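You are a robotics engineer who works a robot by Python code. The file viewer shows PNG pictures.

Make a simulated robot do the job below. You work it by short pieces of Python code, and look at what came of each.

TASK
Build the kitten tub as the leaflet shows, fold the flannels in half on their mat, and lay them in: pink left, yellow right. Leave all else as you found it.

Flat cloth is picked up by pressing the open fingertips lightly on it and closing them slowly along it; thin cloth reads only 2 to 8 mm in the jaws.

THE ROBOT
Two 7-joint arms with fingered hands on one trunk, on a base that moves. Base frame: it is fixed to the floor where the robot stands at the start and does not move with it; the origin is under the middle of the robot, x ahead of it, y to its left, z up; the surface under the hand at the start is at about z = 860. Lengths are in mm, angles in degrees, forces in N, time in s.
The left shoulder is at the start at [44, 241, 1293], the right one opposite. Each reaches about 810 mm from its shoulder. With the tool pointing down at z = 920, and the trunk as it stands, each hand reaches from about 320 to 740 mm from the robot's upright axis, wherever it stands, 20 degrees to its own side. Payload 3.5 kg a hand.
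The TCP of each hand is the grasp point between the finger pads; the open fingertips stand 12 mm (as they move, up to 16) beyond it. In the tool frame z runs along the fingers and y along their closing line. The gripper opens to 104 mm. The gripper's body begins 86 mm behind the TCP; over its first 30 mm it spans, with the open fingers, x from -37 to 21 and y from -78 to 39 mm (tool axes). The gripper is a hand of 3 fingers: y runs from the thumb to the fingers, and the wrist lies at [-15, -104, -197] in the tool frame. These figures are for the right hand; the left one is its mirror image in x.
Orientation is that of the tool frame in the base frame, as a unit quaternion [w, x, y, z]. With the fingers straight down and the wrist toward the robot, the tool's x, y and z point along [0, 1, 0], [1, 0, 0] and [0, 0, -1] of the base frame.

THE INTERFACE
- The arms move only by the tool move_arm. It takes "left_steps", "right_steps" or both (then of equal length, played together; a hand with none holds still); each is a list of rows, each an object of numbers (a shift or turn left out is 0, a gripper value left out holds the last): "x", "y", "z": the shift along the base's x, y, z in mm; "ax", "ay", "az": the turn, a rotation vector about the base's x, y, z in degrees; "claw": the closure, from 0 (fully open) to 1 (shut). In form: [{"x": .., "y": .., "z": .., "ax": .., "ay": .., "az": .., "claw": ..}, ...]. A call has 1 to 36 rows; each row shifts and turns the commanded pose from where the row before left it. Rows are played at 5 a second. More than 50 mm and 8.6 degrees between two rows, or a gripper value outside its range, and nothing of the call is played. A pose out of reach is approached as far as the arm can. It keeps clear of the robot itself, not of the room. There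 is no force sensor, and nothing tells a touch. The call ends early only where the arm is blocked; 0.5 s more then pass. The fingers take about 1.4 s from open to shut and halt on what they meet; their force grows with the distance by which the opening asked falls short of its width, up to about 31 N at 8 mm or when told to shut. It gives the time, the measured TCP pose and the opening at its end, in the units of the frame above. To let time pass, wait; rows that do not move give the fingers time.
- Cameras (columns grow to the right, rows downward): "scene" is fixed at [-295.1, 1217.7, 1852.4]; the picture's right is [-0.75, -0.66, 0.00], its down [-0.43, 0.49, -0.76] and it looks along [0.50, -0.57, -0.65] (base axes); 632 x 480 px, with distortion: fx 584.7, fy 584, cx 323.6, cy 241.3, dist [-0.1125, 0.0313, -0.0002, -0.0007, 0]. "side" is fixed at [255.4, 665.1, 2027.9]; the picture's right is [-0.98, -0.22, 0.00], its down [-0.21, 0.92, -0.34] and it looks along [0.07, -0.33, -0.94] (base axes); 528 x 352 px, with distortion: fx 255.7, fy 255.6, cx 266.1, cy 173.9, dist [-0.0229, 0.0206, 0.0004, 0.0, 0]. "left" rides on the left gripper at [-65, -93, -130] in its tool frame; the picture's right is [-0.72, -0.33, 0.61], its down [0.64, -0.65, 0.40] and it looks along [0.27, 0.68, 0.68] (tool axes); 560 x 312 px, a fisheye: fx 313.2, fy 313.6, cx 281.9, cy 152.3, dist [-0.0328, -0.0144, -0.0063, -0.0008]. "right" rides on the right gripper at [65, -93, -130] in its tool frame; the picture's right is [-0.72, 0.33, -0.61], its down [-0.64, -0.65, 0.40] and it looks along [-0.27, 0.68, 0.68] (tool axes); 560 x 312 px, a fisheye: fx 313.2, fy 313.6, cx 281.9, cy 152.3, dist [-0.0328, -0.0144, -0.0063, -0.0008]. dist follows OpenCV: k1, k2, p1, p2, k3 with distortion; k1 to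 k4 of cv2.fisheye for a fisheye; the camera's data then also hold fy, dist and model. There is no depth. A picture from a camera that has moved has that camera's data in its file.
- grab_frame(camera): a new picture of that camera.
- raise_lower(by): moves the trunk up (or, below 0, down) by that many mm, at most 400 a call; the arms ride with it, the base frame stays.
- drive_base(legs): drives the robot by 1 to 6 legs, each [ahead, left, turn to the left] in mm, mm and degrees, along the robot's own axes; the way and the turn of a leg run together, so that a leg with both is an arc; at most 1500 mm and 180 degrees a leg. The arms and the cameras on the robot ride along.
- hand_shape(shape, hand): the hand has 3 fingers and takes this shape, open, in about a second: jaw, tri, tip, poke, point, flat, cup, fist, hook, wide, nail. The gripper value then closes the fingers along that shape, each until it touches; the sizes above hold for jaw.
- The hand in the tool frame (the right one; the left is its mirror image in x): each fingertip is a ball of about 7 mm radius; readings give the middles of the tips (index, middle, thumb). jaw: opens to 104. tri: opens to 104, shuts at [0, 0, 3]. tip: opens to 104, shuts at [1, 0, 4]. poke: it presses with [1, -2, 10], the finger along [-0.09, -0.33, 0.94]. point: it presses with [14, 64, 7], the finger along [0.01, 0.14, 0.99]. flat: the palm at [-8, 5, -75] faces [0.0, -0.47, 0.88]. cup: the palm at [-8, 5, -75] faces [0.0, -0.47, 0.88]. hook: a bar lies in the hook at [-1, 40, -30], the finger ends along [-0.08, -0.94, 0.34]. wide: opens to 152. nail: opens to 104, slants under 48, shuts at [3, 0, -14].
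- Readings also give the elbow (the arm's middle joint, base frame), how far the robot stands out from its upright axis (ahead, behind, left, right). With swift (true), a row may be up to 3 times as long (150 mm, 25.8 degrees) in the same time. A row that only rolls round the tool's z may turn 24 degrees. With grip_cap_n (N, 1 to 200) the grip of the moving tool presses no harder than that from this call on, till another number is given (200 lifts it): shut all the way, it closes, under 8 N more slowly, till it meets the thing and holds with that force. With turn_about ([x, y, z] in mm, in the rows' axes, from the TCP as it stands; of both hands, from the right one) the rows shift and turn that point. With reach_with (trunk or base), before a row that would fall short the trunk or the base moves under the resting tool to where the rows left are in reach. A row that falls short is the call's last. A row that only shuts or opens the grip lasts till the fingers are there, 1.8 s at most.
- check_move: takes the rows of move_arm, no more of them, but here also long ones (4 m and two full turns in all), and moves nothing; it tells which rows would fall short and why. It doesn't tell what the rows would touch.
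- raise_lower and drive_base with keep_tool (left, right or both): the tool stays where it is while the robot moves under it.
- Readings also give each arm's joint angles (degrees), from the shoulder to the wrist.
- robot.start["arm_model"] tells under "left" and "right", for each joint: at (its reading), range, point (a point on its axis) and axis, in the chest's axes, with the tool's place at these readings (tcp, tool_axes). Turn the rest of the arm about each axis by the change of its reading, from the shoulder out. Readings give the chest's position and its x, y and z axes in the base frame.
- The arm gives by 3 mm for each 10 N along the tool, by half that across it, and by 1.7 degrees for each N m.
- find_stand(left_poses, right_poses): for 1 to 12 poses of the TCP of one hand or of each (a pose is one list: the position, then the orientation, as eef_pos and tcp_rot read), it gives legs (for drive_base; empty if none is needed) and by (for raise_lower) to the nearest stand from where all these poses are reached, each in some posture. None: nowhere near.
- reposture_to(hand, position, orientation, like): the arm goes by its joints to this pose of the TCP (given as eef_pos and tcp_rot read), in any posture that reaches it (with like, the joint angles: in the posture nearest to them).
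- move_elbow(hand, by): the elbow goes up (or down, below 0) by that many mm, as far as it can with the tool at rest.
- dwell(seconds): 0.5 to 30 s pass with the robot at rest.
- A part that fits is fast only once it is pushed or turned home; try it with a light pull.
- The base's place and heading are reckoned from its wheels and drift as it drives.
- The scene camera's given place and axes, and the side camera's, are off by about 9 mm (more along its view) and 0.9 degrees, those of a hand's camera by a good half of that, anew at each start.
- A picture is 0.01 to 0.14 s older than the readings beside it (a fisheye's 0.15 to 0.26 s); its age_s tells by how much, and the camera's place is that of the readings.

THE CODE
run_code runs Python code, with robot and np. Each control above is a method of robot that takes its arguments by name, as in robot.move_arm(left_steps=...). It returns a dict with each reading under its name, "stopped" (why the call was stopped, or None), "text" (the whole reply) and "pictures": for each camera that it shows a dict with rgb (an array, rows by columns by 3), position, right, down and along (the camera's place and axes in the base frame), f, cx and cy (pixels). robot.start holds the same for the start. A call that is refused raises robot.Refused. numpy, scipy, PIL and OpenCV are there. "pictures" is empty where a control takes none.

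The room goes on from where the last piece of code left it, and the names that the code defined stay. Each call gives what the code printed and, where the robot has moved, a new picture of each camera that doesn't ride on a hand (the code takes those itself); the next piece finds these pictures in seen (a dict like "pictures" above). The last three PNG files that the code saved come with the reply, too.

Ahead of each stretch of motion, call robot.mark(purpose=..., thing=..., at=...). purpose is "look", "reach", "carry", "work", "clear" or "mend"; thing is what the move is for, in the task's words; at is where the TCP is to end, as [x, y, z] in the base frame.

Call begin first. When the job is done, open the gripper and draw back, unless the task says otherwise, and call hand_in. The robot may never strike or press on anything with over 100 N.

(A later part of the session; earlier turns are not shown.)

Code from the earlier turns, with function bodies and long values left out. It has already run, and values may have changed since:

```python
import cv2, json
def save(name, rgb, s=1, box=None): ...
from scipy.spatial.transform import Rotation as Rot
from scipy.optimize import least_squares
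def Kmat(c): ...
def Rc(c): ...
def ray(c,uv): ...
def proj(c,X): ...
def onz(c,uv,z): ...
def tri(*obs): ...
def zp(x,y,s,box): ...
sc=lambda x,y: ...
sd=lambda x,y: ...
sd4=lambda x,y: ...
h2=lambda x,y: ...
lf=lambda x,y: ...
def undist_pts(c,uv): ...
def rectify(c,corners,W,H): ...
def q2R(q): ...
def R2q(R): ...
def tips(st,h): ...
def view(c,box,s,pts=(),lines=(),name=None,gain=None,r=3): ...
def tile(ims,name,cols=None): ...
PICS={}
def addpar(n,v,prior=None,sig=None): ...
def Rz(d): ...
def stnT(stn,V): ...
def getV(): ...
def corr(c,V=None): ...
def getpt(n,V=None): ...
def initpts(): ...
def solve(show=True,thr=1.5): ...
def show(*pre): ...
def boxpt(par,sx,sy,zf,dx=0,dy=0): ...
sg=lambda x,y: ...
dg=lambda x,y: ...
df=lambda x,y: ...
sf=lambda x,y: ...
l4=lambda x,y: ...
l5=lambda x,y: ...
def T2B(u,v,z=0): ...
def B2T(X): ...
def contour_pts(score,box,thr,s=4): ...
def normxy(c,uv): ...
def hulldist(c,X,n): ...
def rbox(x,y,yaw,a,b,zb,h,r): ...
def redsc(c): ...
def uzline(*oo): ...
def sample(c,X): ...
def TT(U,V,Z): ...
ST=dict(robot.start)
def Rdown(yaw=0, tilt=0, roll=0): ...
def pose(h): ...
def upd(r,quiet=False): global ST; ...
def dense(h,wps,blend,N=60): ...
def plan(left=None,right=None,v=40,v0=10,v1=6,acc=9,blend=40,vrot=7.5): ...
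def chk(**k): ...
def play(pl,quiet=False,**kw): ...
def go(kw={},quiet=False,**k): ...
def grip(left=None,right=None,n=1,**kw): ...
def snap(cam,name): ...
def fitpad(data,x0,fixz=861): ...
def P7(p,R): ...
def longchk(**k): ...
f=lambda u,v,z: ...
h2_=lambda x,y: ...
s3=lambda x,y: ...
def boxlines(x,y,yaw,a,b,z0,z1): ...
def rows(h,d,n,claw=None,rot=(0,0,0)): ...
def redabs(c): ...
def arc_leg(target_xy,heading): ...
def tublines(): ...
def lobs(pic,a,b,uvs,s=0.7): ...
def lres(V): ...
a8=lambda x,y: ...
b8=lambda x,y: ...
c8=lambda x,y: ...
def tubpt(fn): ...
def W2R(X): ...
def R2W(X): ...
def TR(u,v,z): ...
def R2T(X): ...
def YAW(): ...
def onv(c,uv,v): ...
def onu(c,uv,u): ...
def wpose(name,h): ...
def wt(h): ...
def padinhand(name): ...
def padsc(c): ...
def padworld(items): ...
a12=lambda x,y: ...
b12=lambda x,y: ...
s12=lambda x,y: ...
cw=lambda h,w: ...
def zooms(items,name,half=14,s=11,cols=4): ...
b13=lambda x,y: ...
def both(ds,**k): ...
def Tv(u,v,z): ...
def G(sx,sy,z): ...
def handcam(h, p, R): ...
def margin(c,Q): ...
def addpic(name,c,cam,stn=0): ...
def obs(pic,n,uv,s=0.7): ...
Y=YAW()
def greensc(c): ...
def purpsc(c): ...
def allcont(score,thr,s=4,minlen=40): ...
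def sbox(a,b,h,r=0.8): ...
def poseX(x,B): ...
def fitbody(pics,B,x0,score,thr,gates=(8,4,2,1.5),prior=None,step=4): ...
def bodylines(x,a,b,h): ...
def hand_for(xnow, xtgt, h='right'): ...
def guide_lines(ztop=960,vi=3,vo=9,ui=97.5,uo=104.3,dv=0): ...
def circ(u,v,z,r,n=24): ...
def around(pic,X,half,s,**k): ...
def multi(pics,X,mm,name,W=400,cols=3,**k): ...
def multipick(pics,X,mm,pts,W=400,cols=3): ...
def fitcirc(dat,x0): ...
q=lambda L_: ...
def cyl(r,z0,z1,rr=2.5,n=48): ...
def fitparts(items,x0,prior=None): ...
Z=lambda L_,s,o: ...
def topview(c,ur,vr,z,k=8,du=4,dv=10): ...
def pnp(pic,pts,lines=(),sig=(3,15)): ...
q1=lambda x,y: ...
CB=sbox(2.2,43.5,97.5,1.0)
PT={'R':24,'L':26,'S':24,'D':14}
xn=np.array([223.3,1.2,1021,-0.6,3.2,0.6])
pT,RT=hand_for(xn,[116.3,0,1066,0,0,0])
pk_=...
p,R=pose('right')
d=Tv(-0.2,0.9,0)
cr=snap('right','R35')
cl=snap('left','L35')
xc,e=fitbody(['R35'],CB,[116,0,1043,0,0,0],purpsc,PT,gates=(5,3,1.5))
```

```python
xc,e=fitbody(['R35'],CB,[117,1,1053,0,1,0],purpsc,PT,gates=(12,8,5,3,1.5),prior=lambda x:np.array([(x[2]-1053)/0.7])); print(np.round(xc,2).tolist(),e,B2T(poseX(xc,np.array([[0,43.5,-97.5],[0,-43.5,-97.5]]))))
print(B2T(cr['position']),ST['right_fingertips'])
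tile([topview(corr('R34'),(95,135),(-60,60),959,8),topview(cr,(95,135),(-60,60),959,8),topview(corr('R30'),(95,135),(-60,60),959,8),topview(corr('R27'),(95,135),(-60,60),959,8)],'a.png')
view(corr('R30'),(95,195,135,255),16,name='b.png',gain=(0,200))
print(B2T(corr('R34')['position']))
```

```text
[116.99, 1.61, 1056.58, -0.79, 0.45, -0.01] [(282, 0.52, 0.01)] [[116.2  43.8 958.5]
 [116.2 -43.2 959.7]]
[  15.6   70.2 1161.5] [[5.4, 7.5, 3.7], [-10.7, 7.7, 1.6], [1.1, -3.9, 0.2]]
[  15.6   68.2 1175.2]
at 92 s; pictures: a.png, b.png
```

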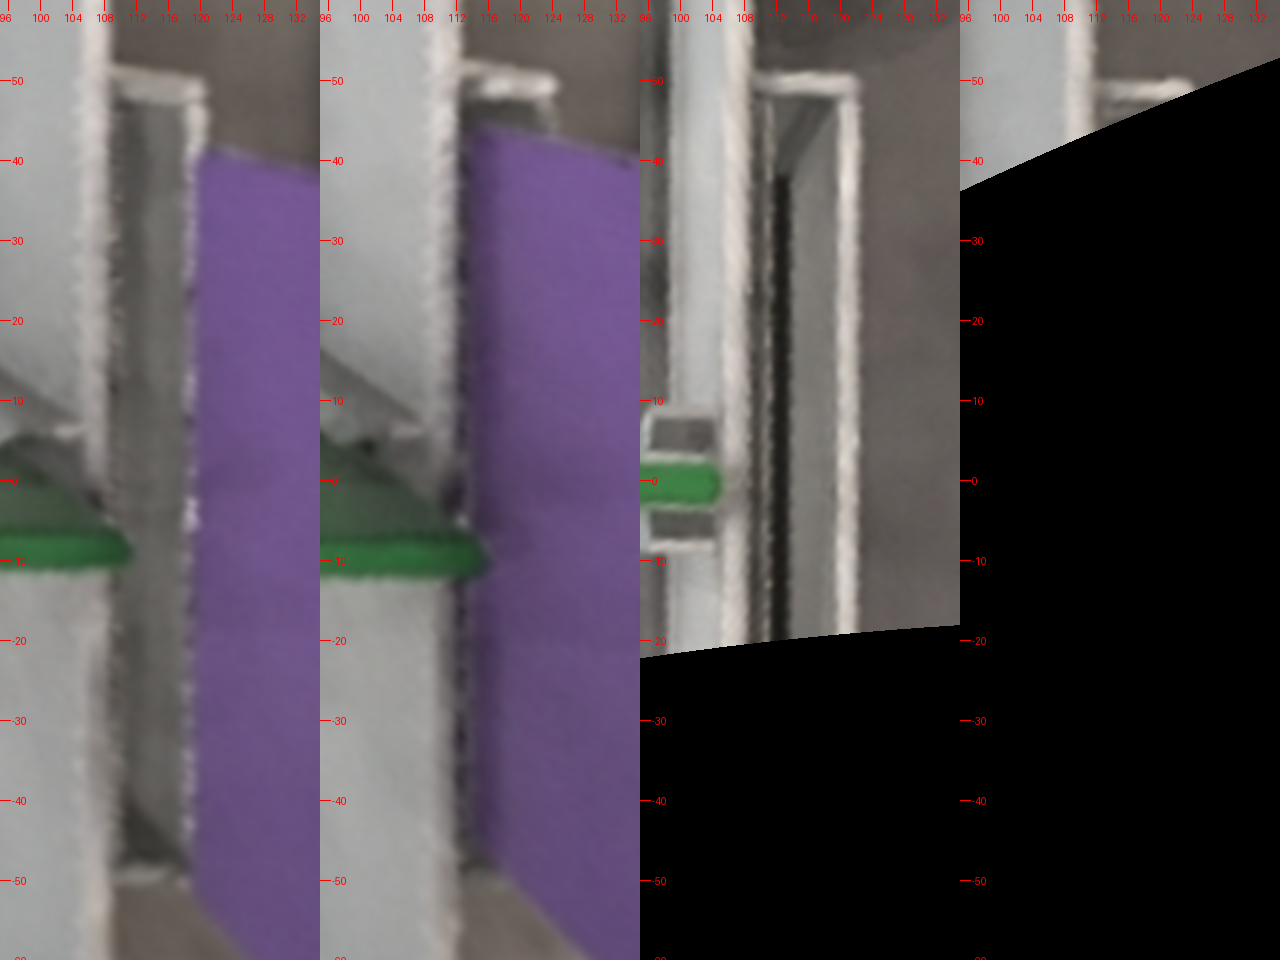

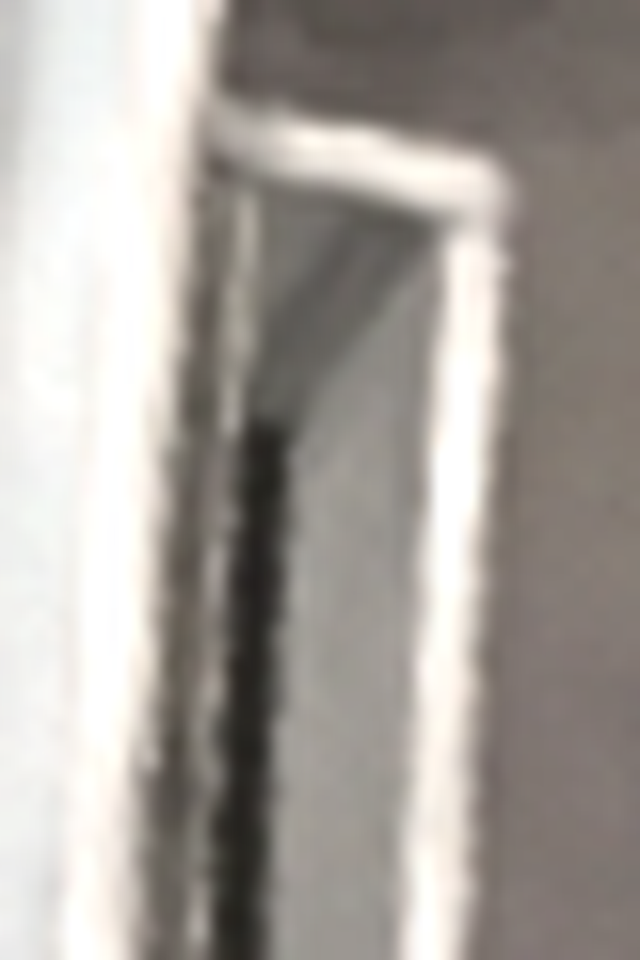

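```python
tile([view(corr('R34'),(0,0,560,312),2.3),view(corr('R35'),(0,0,560,312),2.3)],'a.png',1)
tile([view(corr('R34'),(140,190,200,240),11),view(corr('R35'),(140,190,200,240),11),view(corr('R34'),(225,250,285,300),11),view(corr('R35'),(225,250,285,300),11)],'b.png',2)
tile([view(corr('L34'),(350,65,395,135),13),view(corr('L35'),(350,65,395,135),13)],'c.png',2)
print(ST['text'])
```

```text
clock: 92.0
left_eef_pos: [314.6, 569.9, 1094.0]
left_tcp_rot: [0.184, 0.903, 0.381, 0.079]
left_width: 39.7
left_shape: jaw
left_fingertips: [[-5.9, 26.1, 3.2], [10.4, 26.9, 4.1], [-0.3, -26.8, 3.0]]
left_joint angles: [25.5, 40.4, -22.7, 136.4, 56.8, -66.0, 2.5]
left_elbow: [24.3, 854.4, 1083.5]
right_eef_pos: [460.2, 297.7, 1043.2]
right_tcp_rot: [0.019, 0.659, 0.751, 0.033]
right_width: 6.8
right_shape: wide
right_fingertips: [[5.4, 7.5, 3.7], [-10.7, 7.7, 1.6], [1.1, -3.9, 0.2]]
right_joint angles: [38.6, 30.5, -32.1, 118.8, 21.6, -95.5, 42.1]
right_elbow: [212.3, 65.5, 1087.6]
right joints allow a turn about the tool's z of: [30.0, -220.0]
trunk travel left (down, up): [-388.0, 366.0]
robot x, y, heading: [-63.9, 406.4, 9.0]
stands out: [548.0, 240.0, 501.0, 453.0]
chest position: [-39.4, 412.3, 1294.1]
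chest axes: [[0.9857, 0.1552, -0.0664], [-0.1555, 0.9878, -0.0005], [0.0656, 0.0108, 0.9978]]
at 92 s; pictures: a.png, b.png, c.png
```

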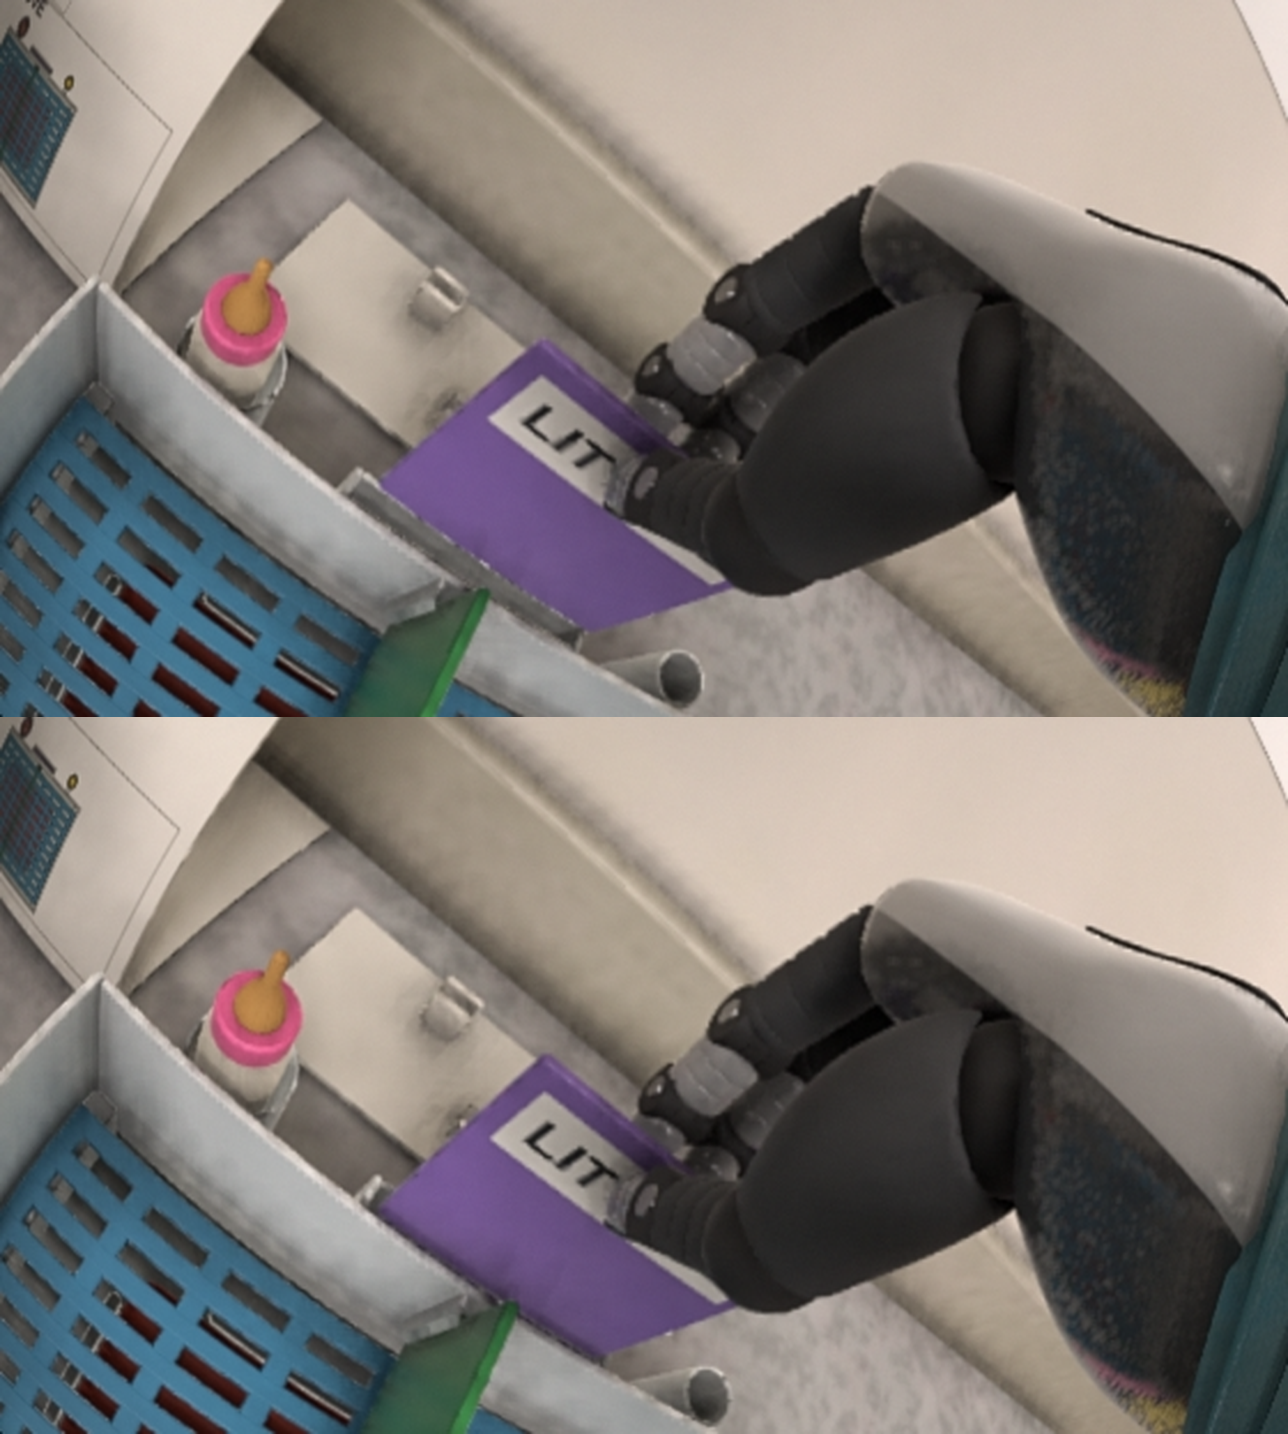

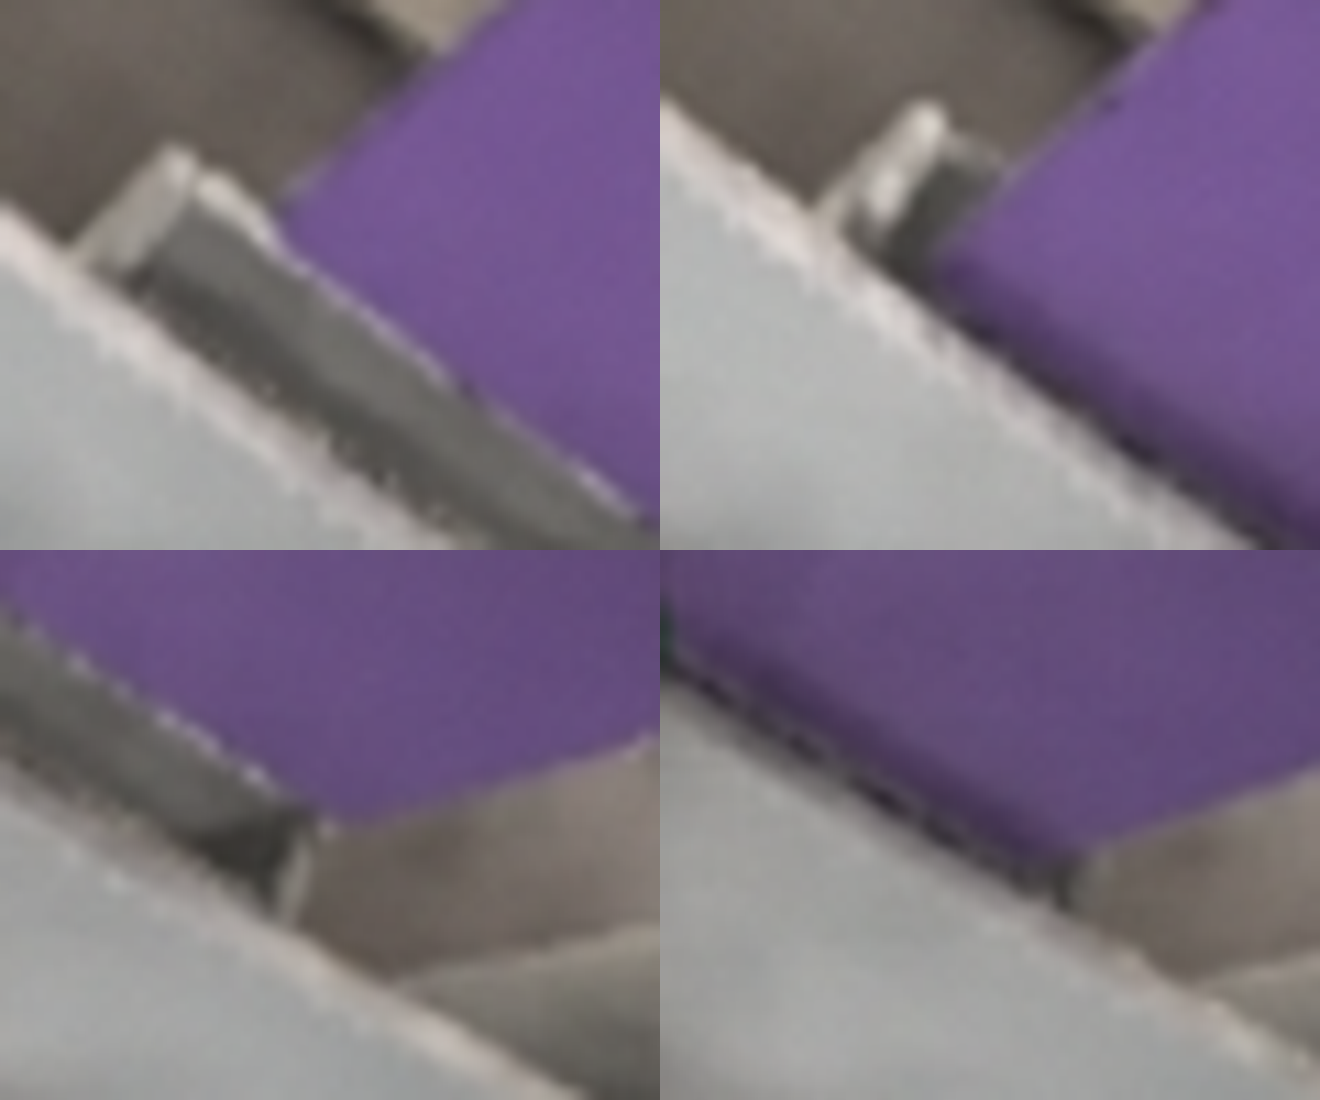

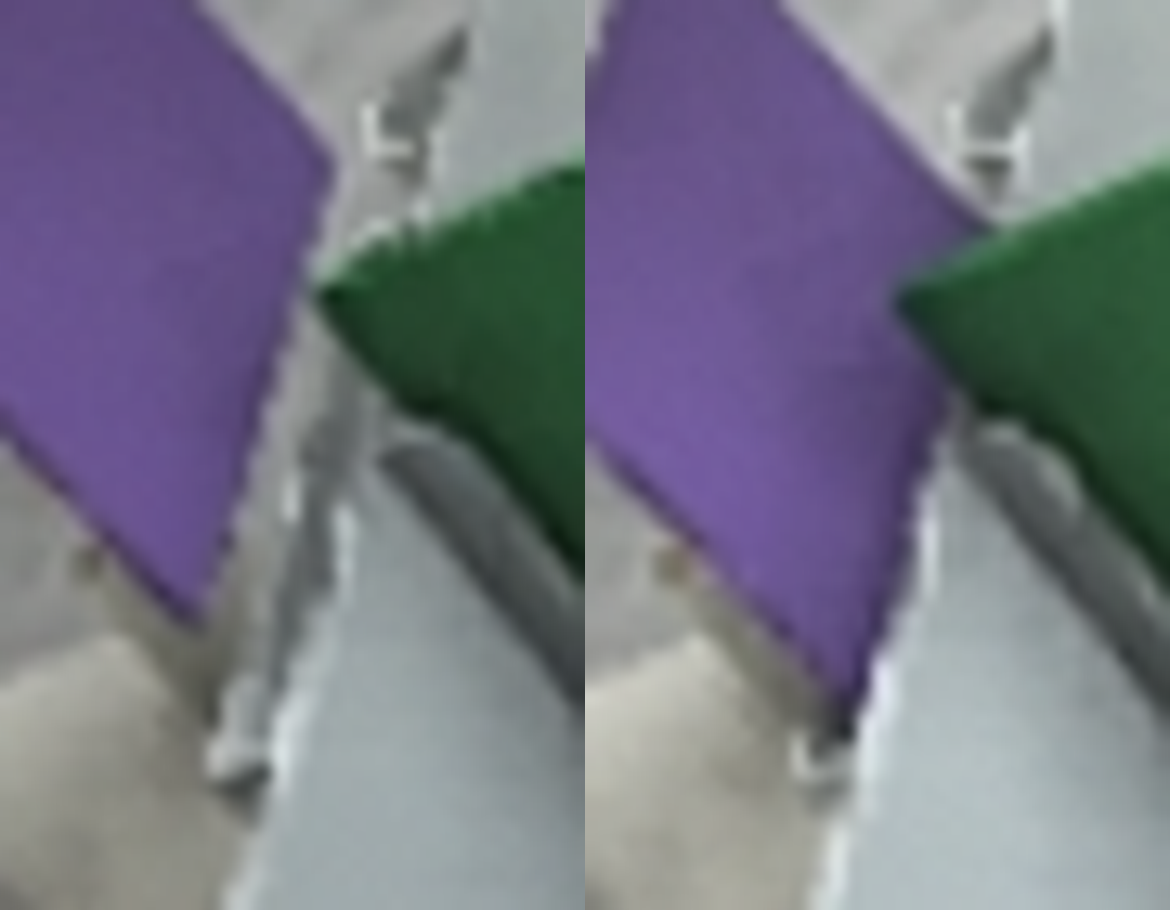

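```python
robot.mark(purpose='mend',thing='card',at=[float(v) for v in TR(115,3,1046)])
play(dict(right_steps=rows('right',(0,0,12),3)+rows('right',(0,0,1.5),1)+rows('right',(0,0,0),1)))
cr=snap('right','R36'); cl=snap('left','L36'); print(R2T(pose('right')[0]),ST['right_fingertips'])
for pics in(['R36'],['R36','L36']):
    xc,e=fitbody(pics,CB,[116,1,1057,0,0,0],purpsc,PT,gates=(12,8,5,3,1.5)); print(np.round(xc,2).tolist(),e,B2T(poseX(xc,np.array([[0,43.5,-97.5],[0,-43.5,-97.5]]))))
tile([topview(corr(n),(98,132),(-60,60),959,8) for n in('R34','R35','R36')],'a.png')
tile([view(corr('R35'),(140,190,200,240),11),view(corr('R36'),(140,190,200,240),11),view(corr('R35'),(225,250,285,300),11),view(corr('R36'),(225,250,285,300),11)],'b.png',2)
tile([view(corr('L35'),(350,65,395,135),13),view(corr('L36'),(350,65,395,135),13)],'c.png',2)
```

```text
left [ 316.6  569.4 1094.3] yaw -44.3 z [0.282, -0.27, -0.921] w 39.7 q [25.6, 40.4, -22.7, 136.5, 56.8, -66.1, 2.6]
right [ 459.   295.4 1046.5] yaw 7.5 z [0.055, 0.018, -0.998] w 7.4 q [39.3, 30.3, -32.0, 119.0, 22.4, -97.3, 42.0]
t 93.2 base [-64.0, 406.4, 9.0] chest [-39.1, 412.0, 1293.8]
[ 114.4    2.9 1046.5] [[8.4, 7.4, 3.2], [-10.7, 8.5, 2.4], [1.1, -3.9, 0.2]]
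[115.46, 0.41, 1056.89, -0.71, 1.0, -0.22] [(269, 0.52, -0.0)] [[113.9  42.7 958.9]
 [113.6 -44.3 960. ]]
[114.93, 0.59, 1057.56, -0.78, 0.86, -0.11] [(268, 0.52, -0.03), (114, 0.65, -0.38)] [[113.5  42.8 959.5]
 [113.4 -44.2 960.7]]
at 93 s; pictures: scene, side, a.png, b.png, c.png
```

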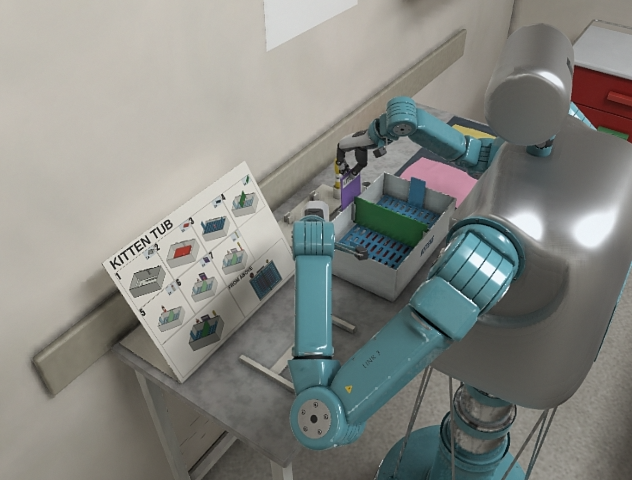

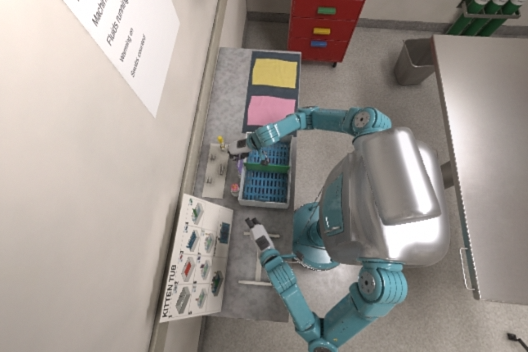

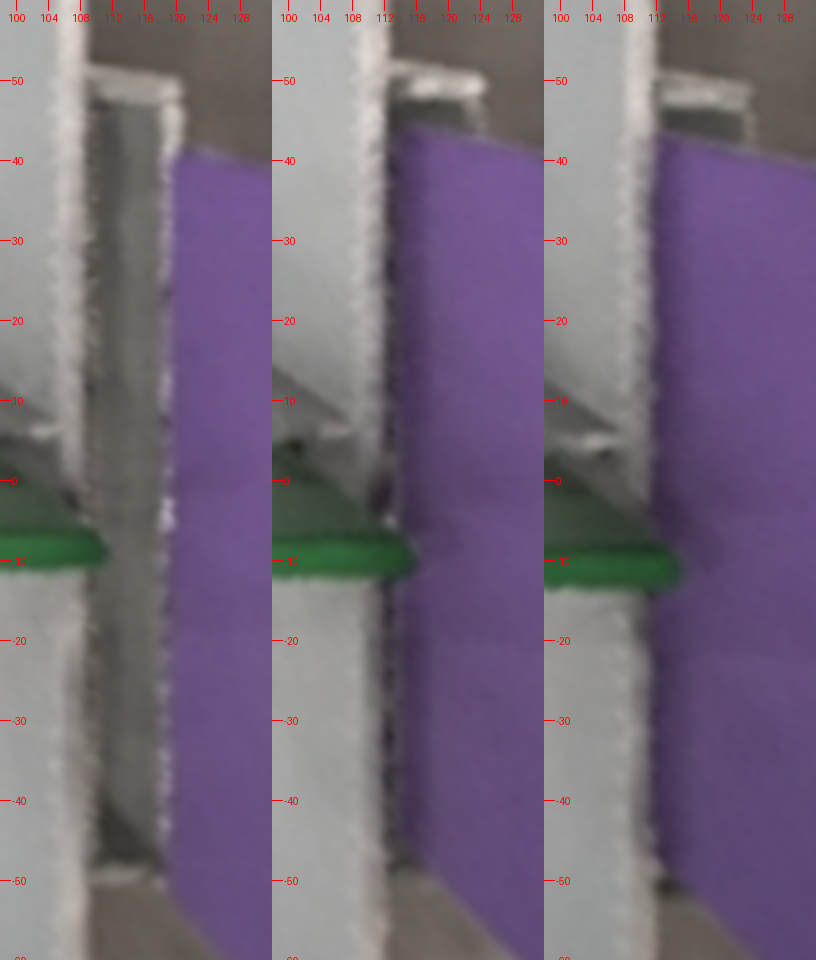

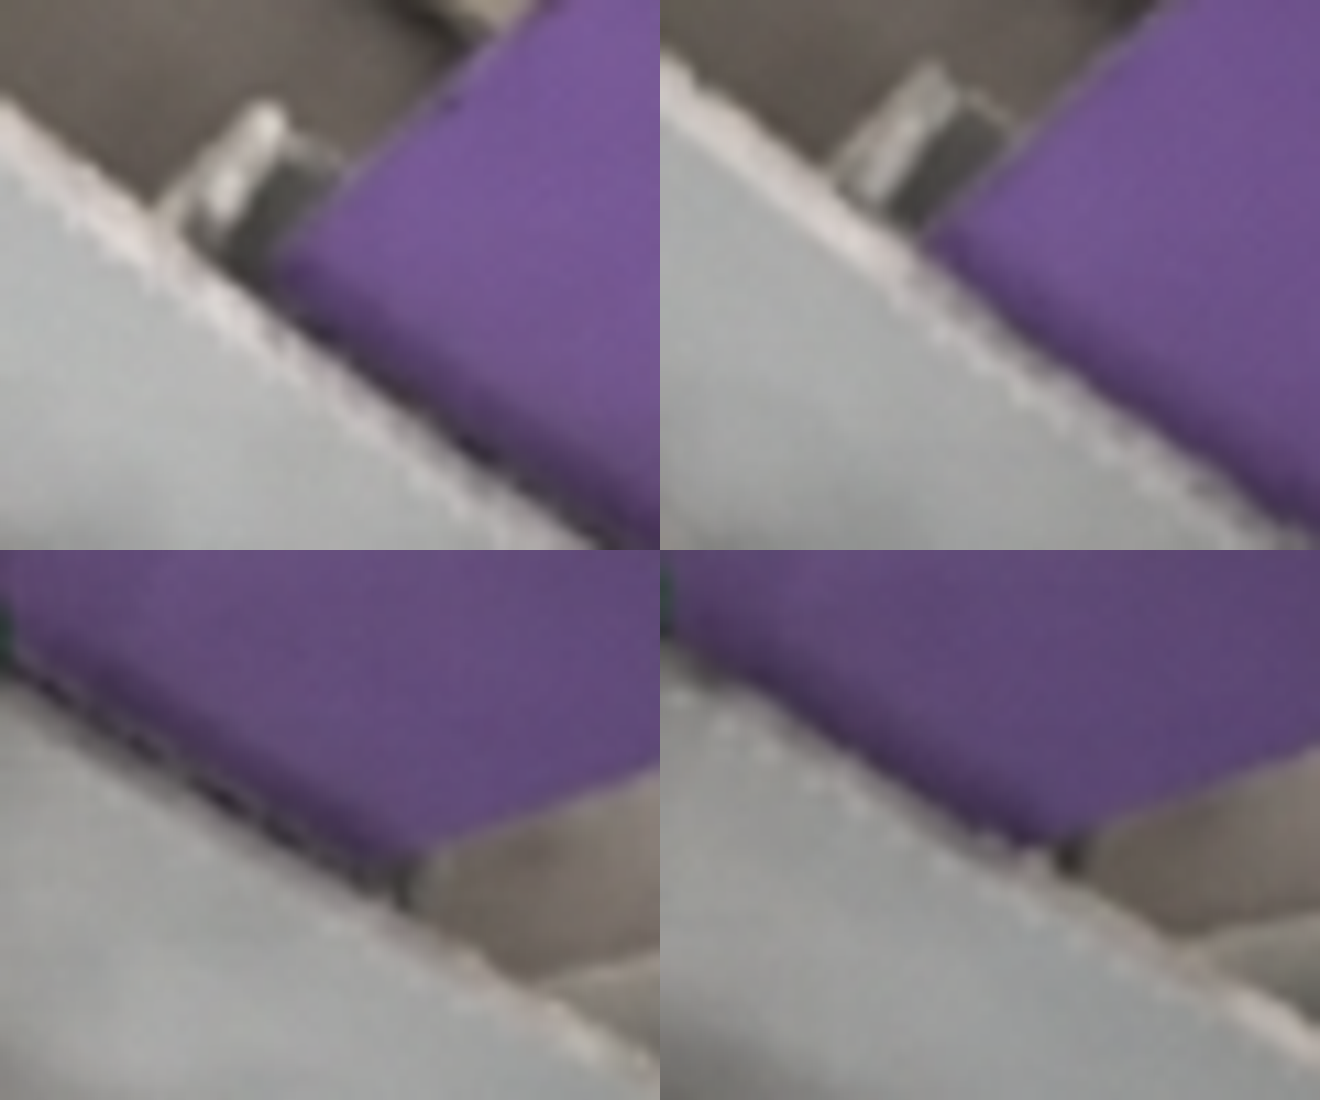

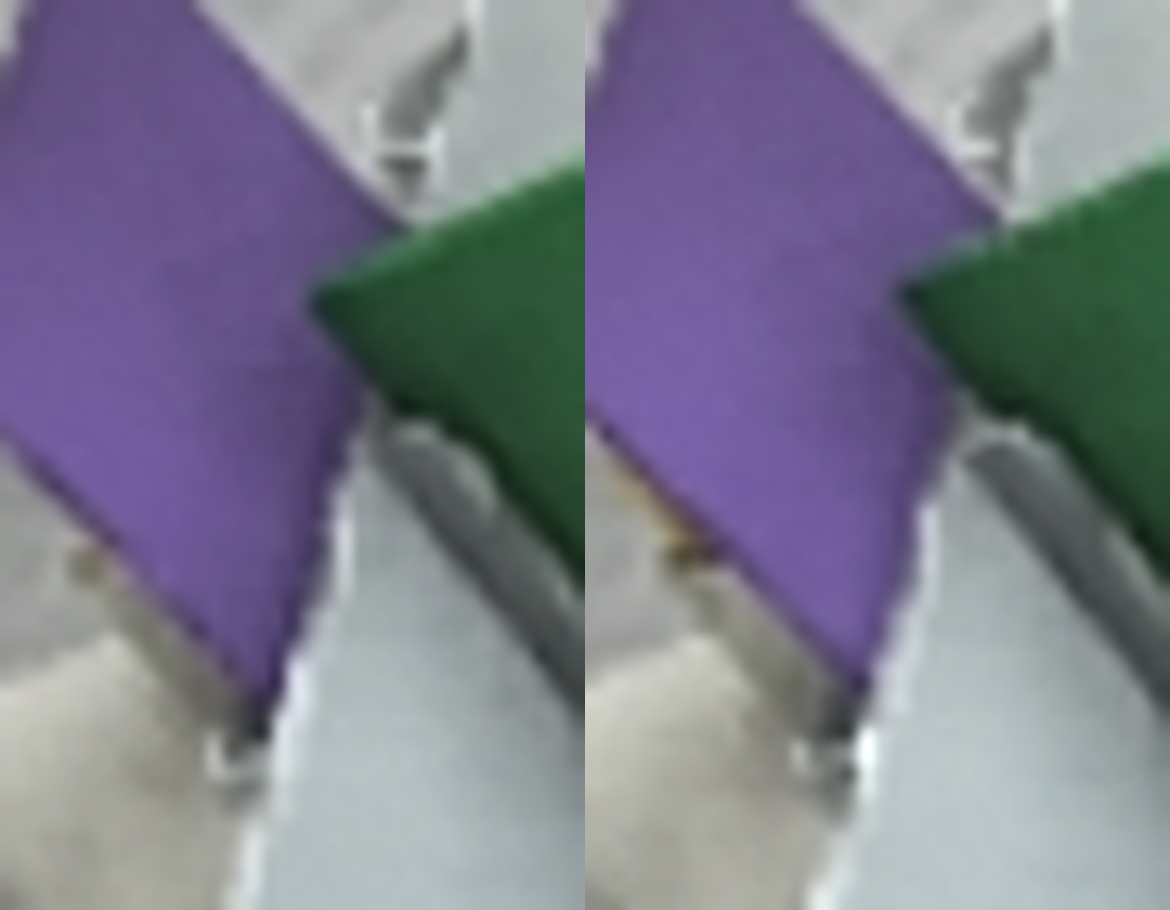

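```python
xn=np.array([115.4,0.4,1056.9,-0.7,1.0,-0.2])
p1,R1=hand_for(xn,[117.3,-1.2,1056.9,0,0,0])
robot.mark(purpose='carry',thing='card',at=[float(v) for v in p1+[0,0,-40]])
go(right=[(p1,R1),(p1+[0,0,-11],R1)],v=3,v0=3,v1=2,blend=1,vrot=1)
cr=snap('right','R37'); cl=snap('left','L37'); print(R2T(pose('right')[0]),R2T(p1+[0,0,-11]),ST['right_fingertips'])
xc,e=fitbody(['R37'],CB,[117.3,-1,1046,0,0,0],purpsc,PT,gates=(6,3,1.5)); print(np.round(xc,2).tolist(),e)
tile([topview(corr(n),(98,132),(-60,60),959,8) for n in('R36','R37')],'a.png'); view(cr,(130,120,350,312),4.5,name='b.png')
```

```text
left [ 315.7  567.5 1094.4] yaw -44.4 z [0.283, -0.274, -0.919] w 39.7 q [25.6, 40.4, -22.7, 136.5, 56.8, -66.0, 2.5]
right [ 463.6  296.3 1042.4] yaw 7.6 z [0.081, 0.038, -0.996] w 6.9 q [38.3, 31.5, -32.2, 119.0, 21.8, -94.0, 42.8]
t 94.5 base [-63.9, 406.4, 9.1] chest [-39.9, 412.2, 1296.0]
[ 119.1    3.  1042.4] [ 116.5    1.4 1035.5] [[6.4, 8.3, 3.2], [-10.7, 8.5, 2.4], [1.1, -3.9, 0.2]]
[117.24, -1.27, 1049.57, -1.32, -0.33, 0.12] [(233, 0.44, 0.0)]
at 95 s; pictures: scene, side, a.png, b.png
```

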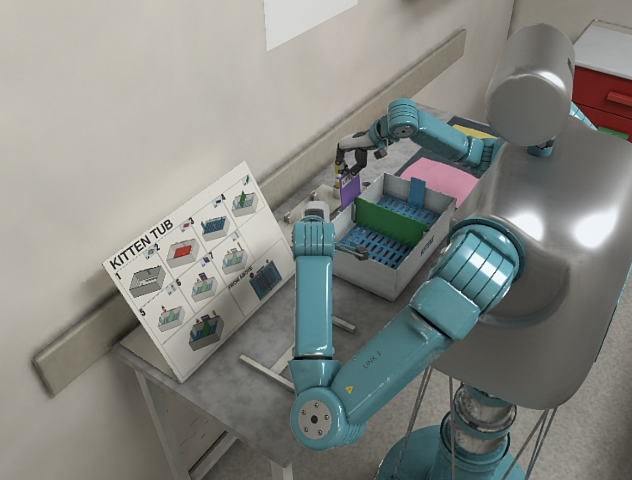

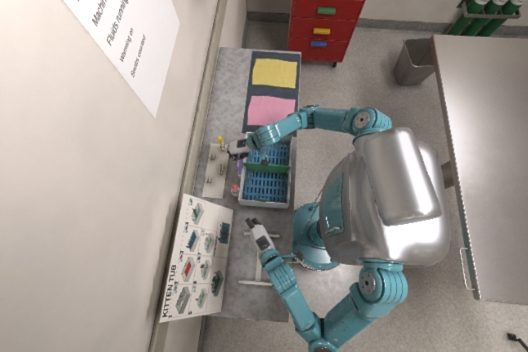

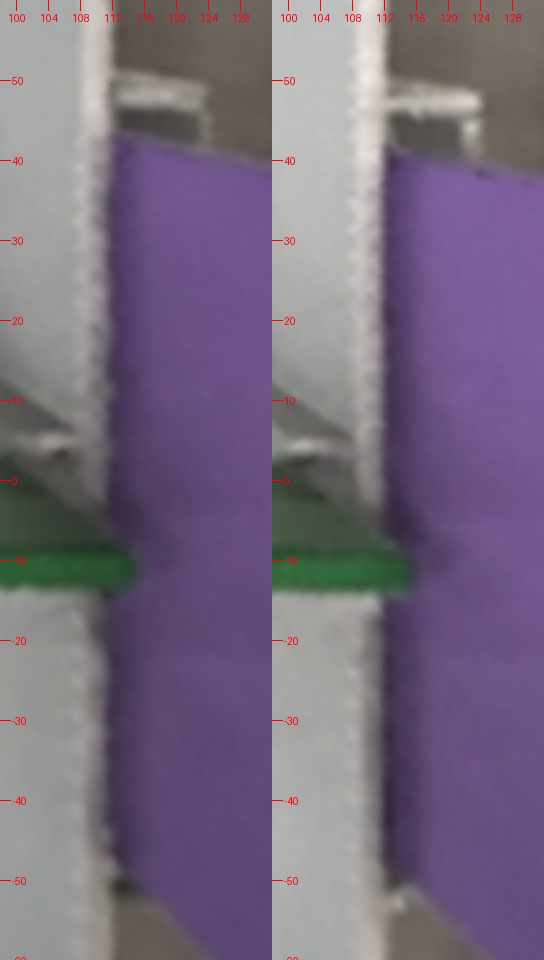

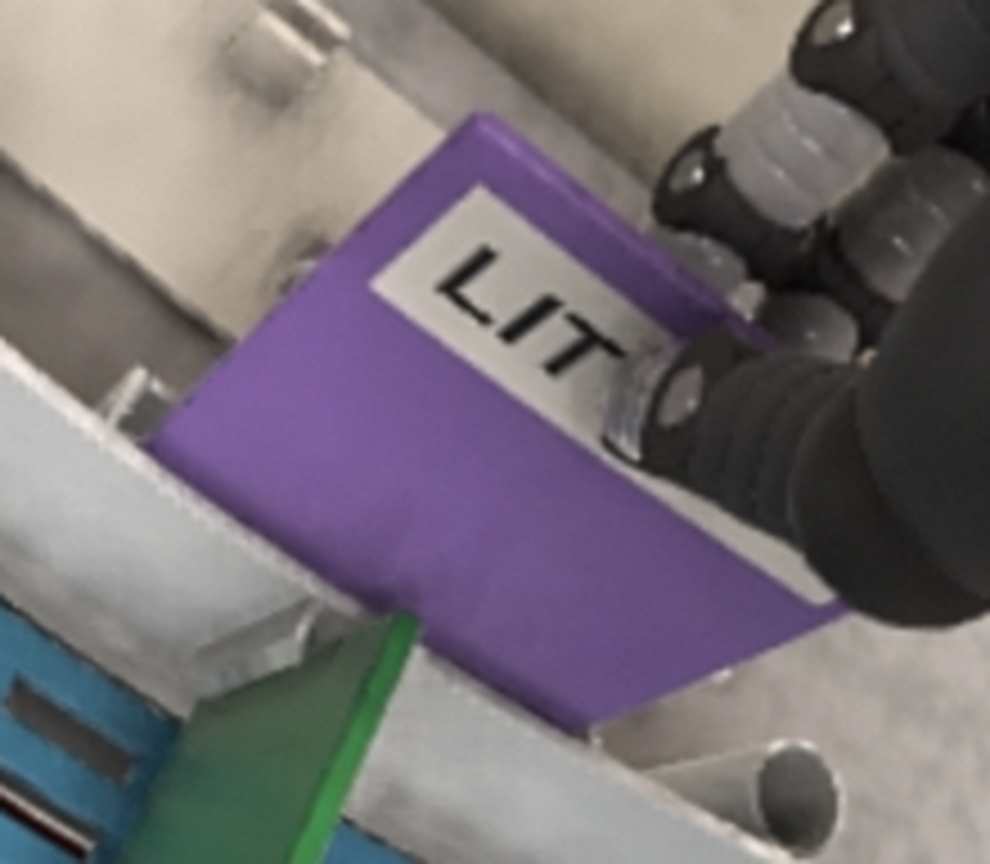

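```python
def fitcard(pics,x0,excl=16,prior=None):
    dat=[]
    for nm in pics:
        c=corr(nm); p=allcont(purpsc(c),PT[nm[0]])[::3]
        zz=np.array([onu(c,q,x0[0])[2] for q in p]); p=p[zz>x0[2]-97.5+excl]; dat.append((c,p,normxy(c,p)))
    x=np.array(x0,float)
    for g_ in(10,6,4,2.5,1.5):
        X=poseX(x,CB); sel=[np.abs(hulldist(c,X,n))<g_ for c,p,n in dat]
        f=lambda x:np.concatenate([hulldist(c,poseX(x,CB),n[m])*(1 if c['cam']=='right' else 1.5) for (c,p,n),m in zip(dat,sel)]+([prior(x)] if prior else []))
        x=least_squares(f,x,loss='soft_l1',f_scale=0.5).x
    return x,[int(m.sum()) for m in sel]
# locate the left pictures on fixed landmarks via image shift against L34
def shift(a,b,sl):
    g1,g2=[cv2.cvtColor(PICS[n]['rgb'],cv2.COLOR_RGB2GRAY).astype(np.float32)[sl] for n in(a,b)]; return np.round(cv2.phaseCorrelate(g1,g2)[0],2)
for n in('L35','L36','L37'): print(n,shift('L34',n,np.s_[60:240,410:560]),proj(corr(n),getpt('tubTFL')),proj(corr('L34'),getpt('tubTFL')))
for k,z in((34,1066),(35,1053),(36,1056),(37,1052)):
    for pics in(['R%d'%k],['R%d'%k,'L%d'%k]):
        x,n=fitcard(pics,[116,0,z,0,1,0],prior=lambda x:np.array([(x[2]-z)/0.4])); print(pics,np.round(x,2).tolist(),n,'foot',B2T(poseX(x,np.array([[0,43.5,-97.5],[0,-43.5,-97.5]]))).round(1).tolist())
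tile([view(corr('L%d'%k),(310,35,395,135),7.5) for k in(34,35,36,37)],'a.png',2)
```

```text
L35 [-0.3  0.1] [352.5 184.7] [352.1 184.7]
L36 [0. 0.] [352.4 185.2] [352.1 184.7]
L37 [-0.1  0.1] [351.3 184. ] [352.1 184.7]
['R34'] [118.46, -1.59, 1063.56, 0.84, 3.06, -0.37] [221] foot [[113.6, 43.3, 966.8], [113.0, -43.6, 965.6]]
['R34', 'L34'] [117.77, -1.37, 1064.51, 0.6, 2.21, -0.14] [221, 95] foot [[114.1, 43.1, 967.5], [113.9, -43.8, 966.6]]
['R35'] [120.19, 0.61, 1052.73, 0.35, 4.0, -0.32] [240] foot [[113.6, 44.7, 955.7], [113.1, -42.3, 955.2]]
['R35', 'L35'] [119.71, 0.76, 1053.47, 0.63, 4.45, 0.56] [240, 113] foot [[111.7, 45.3, 956.8], [112.6, -41.7, 955.8]]
['R36'] [118.17, -0.38, 1053.67, 0.6, 4.97, 0.13] [219] foot [[109.6, 44.1, 957.0], [109.8, -42.9, 956.1]]
['R36', 'L36'] [117.19, -0.07, 1055.01, 0.42, 4.1, 0.58] [219, 106] foot [[109.8, 44.1, 958.1], [110.6, -42.9, 957.4]]
['R37'] [117.36, -0.56, 1050.91, 0.92, 7.49, 5.14] [219] foot [[100.8, 43.7, 955.2], [108.4, -42.9, 953.3]]
['R37', 'L37'] [121.21, -2.0, 1045.45, -0.04, 6.1, 0.91] [218, 101] foot [[110.2, 41.3, 948.5], [111.6, -45.6, 948.5]]
at 95 s; pictures: a.png
```

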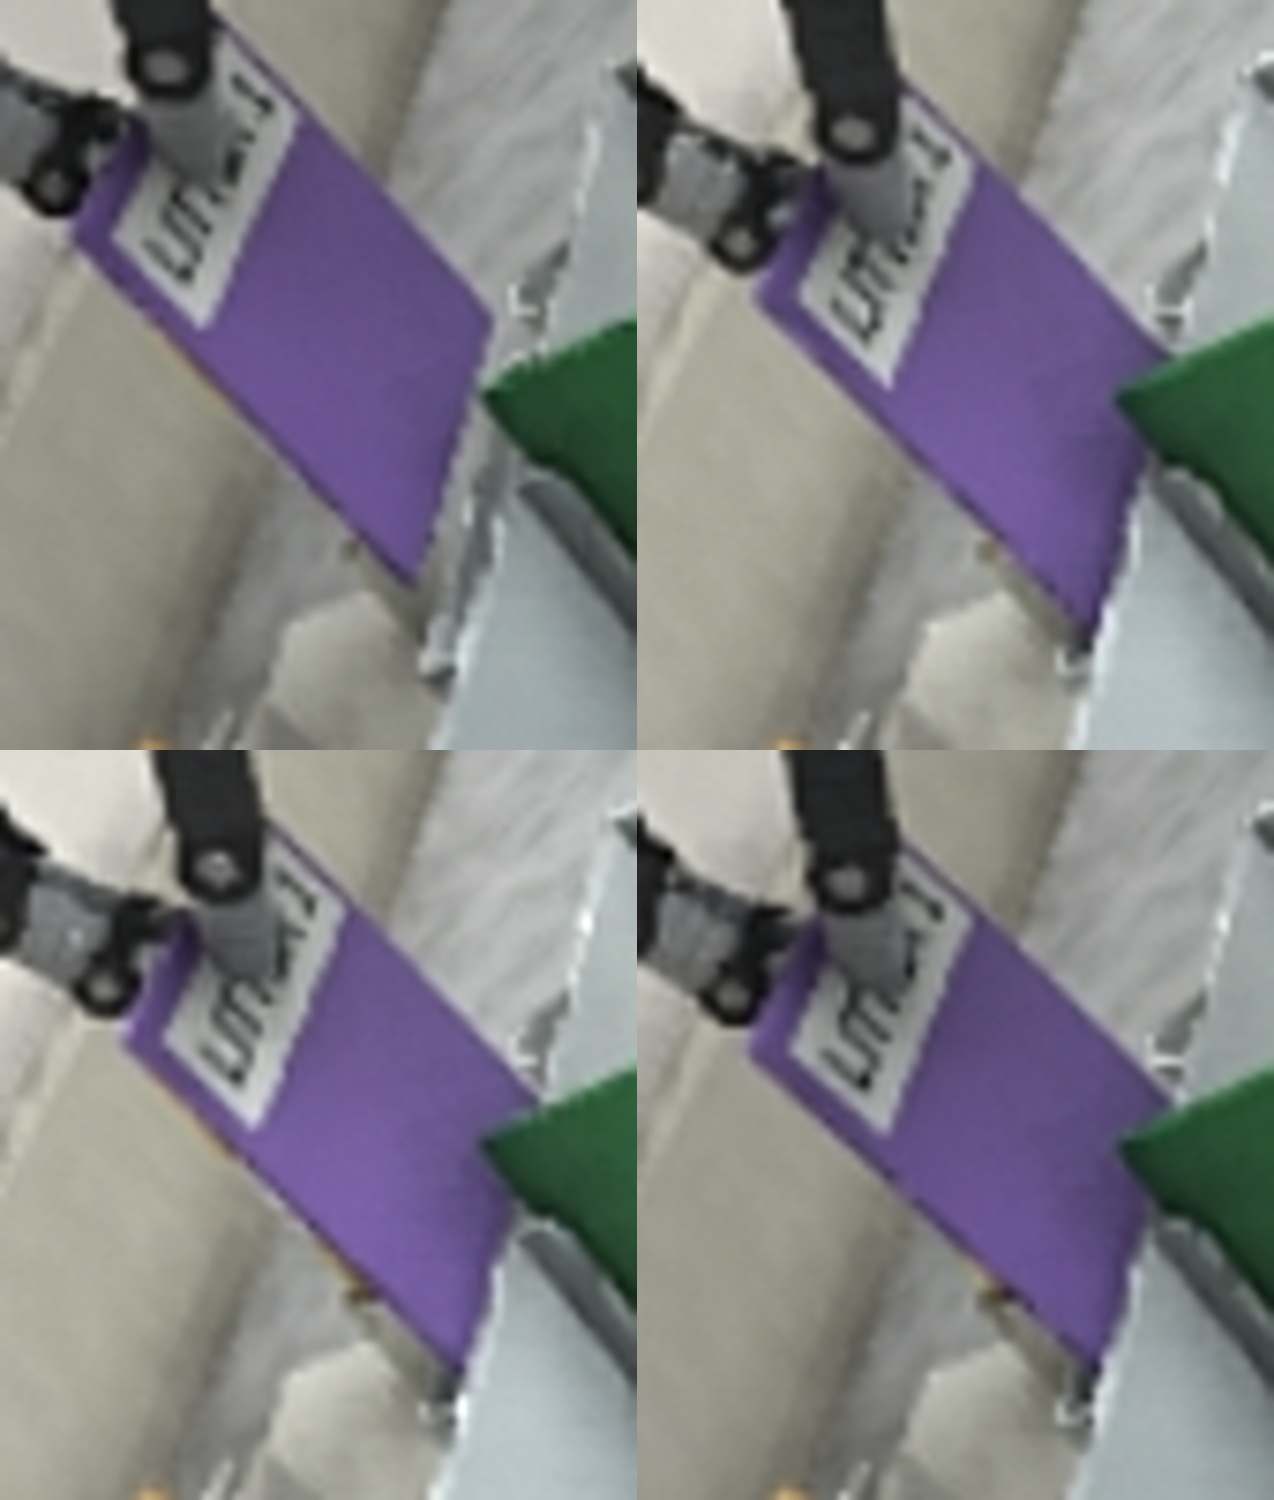

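```python
robot.mark(purpose='mend',thing='card',at=[float(v) for v in TR(115,2,1056)])
aimp,aimR=p1+[0,0,-11],R1
Rn=Rot.from_rotvec(np.radians(7)*(Rz(Y)@[0,-1,0])).as_matrix()@aimR
d=TR(115.2,2.2,1056)-aimp; rv=np.degrees(Rot.from_matrix(Rn@aimR.T).as_rotvec())
play(dict(right_steps=rows('right',(0,0,9),2)+rows('right',d-[0,0,9],4,rot=rv)+rows('right',(0,0,0),2)))
cr=snap('right','R38'); cl=snap('left','L38'); print(R2T(pose('right')[0]),ST['right_fingertips'])
for pics in(['R38'],['R38','L38']):
    x,n=fitcard(pics,[117,0,1064,0,0,0],excl=-10,prior=lambda x:np.array([(x[2]-1064.5)/0.6])); print(pics,np.round(x,2).tolist(),n,'foot',B2T(poseX(x,np.array([[0,43.5,-97.5],[0,-43.5,-97.5]]))).round(1).tolist())
tile([topview(corr(n),(98,132),(-60,60),959,8) for n in('R34','R38')],'a.png'); view(cr,(130,120,350,312),4.5,lines=bodylines(x,2.2,43.5,97.5),name='b.png')
tile([view(cl,(300,20,410,170),6),view(cl,(300,20,410,170),6,lines=pk_+bodylines(x,2.2,43.5,97.5))],'c.png')
```

```text
left [ 315.7  569.6 1094.9] yaw -44.3 z [0.283, -0.272, -0.92] w 39.7 q [25.6, 40.4, -22.7, 136.5, 56.8, -66.1, 2.6]
right [ 461.   295.7 1054.9] yaw 7.7 z [0.19, 0.048, -0.981] w 7.1 q [35.7, 33.2, -32.3, 124.5, 17.1, -91.5, 44.4]
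t 96.2 base [-64.0, 406.4, 9.0] chest [-38.3, 411.7, 1295.0]
[ 116.4    2.8 1054.9] [[6.0, 8.3, 3.5], [-9.8, 7.6, 2.3], [1.1, -3.9, 0.2]]
['R38'] [115.39, -0.92, 1065.81, -0.57, -4.25, -3.44] [399] foot [[125.2, 41.3, 968.3], [120.0, -45.5, 968.9]]
['R38', 'L38'] [115.33, -0.8, 1066.06, -0.71, -4.25, -3.24] [399, 161] foot [[125.0, 41.2, 968.4], [120.0, -45.6, 969.3]]
at 96 s; pictures: scene, side, a.png, b.png, c.png
```

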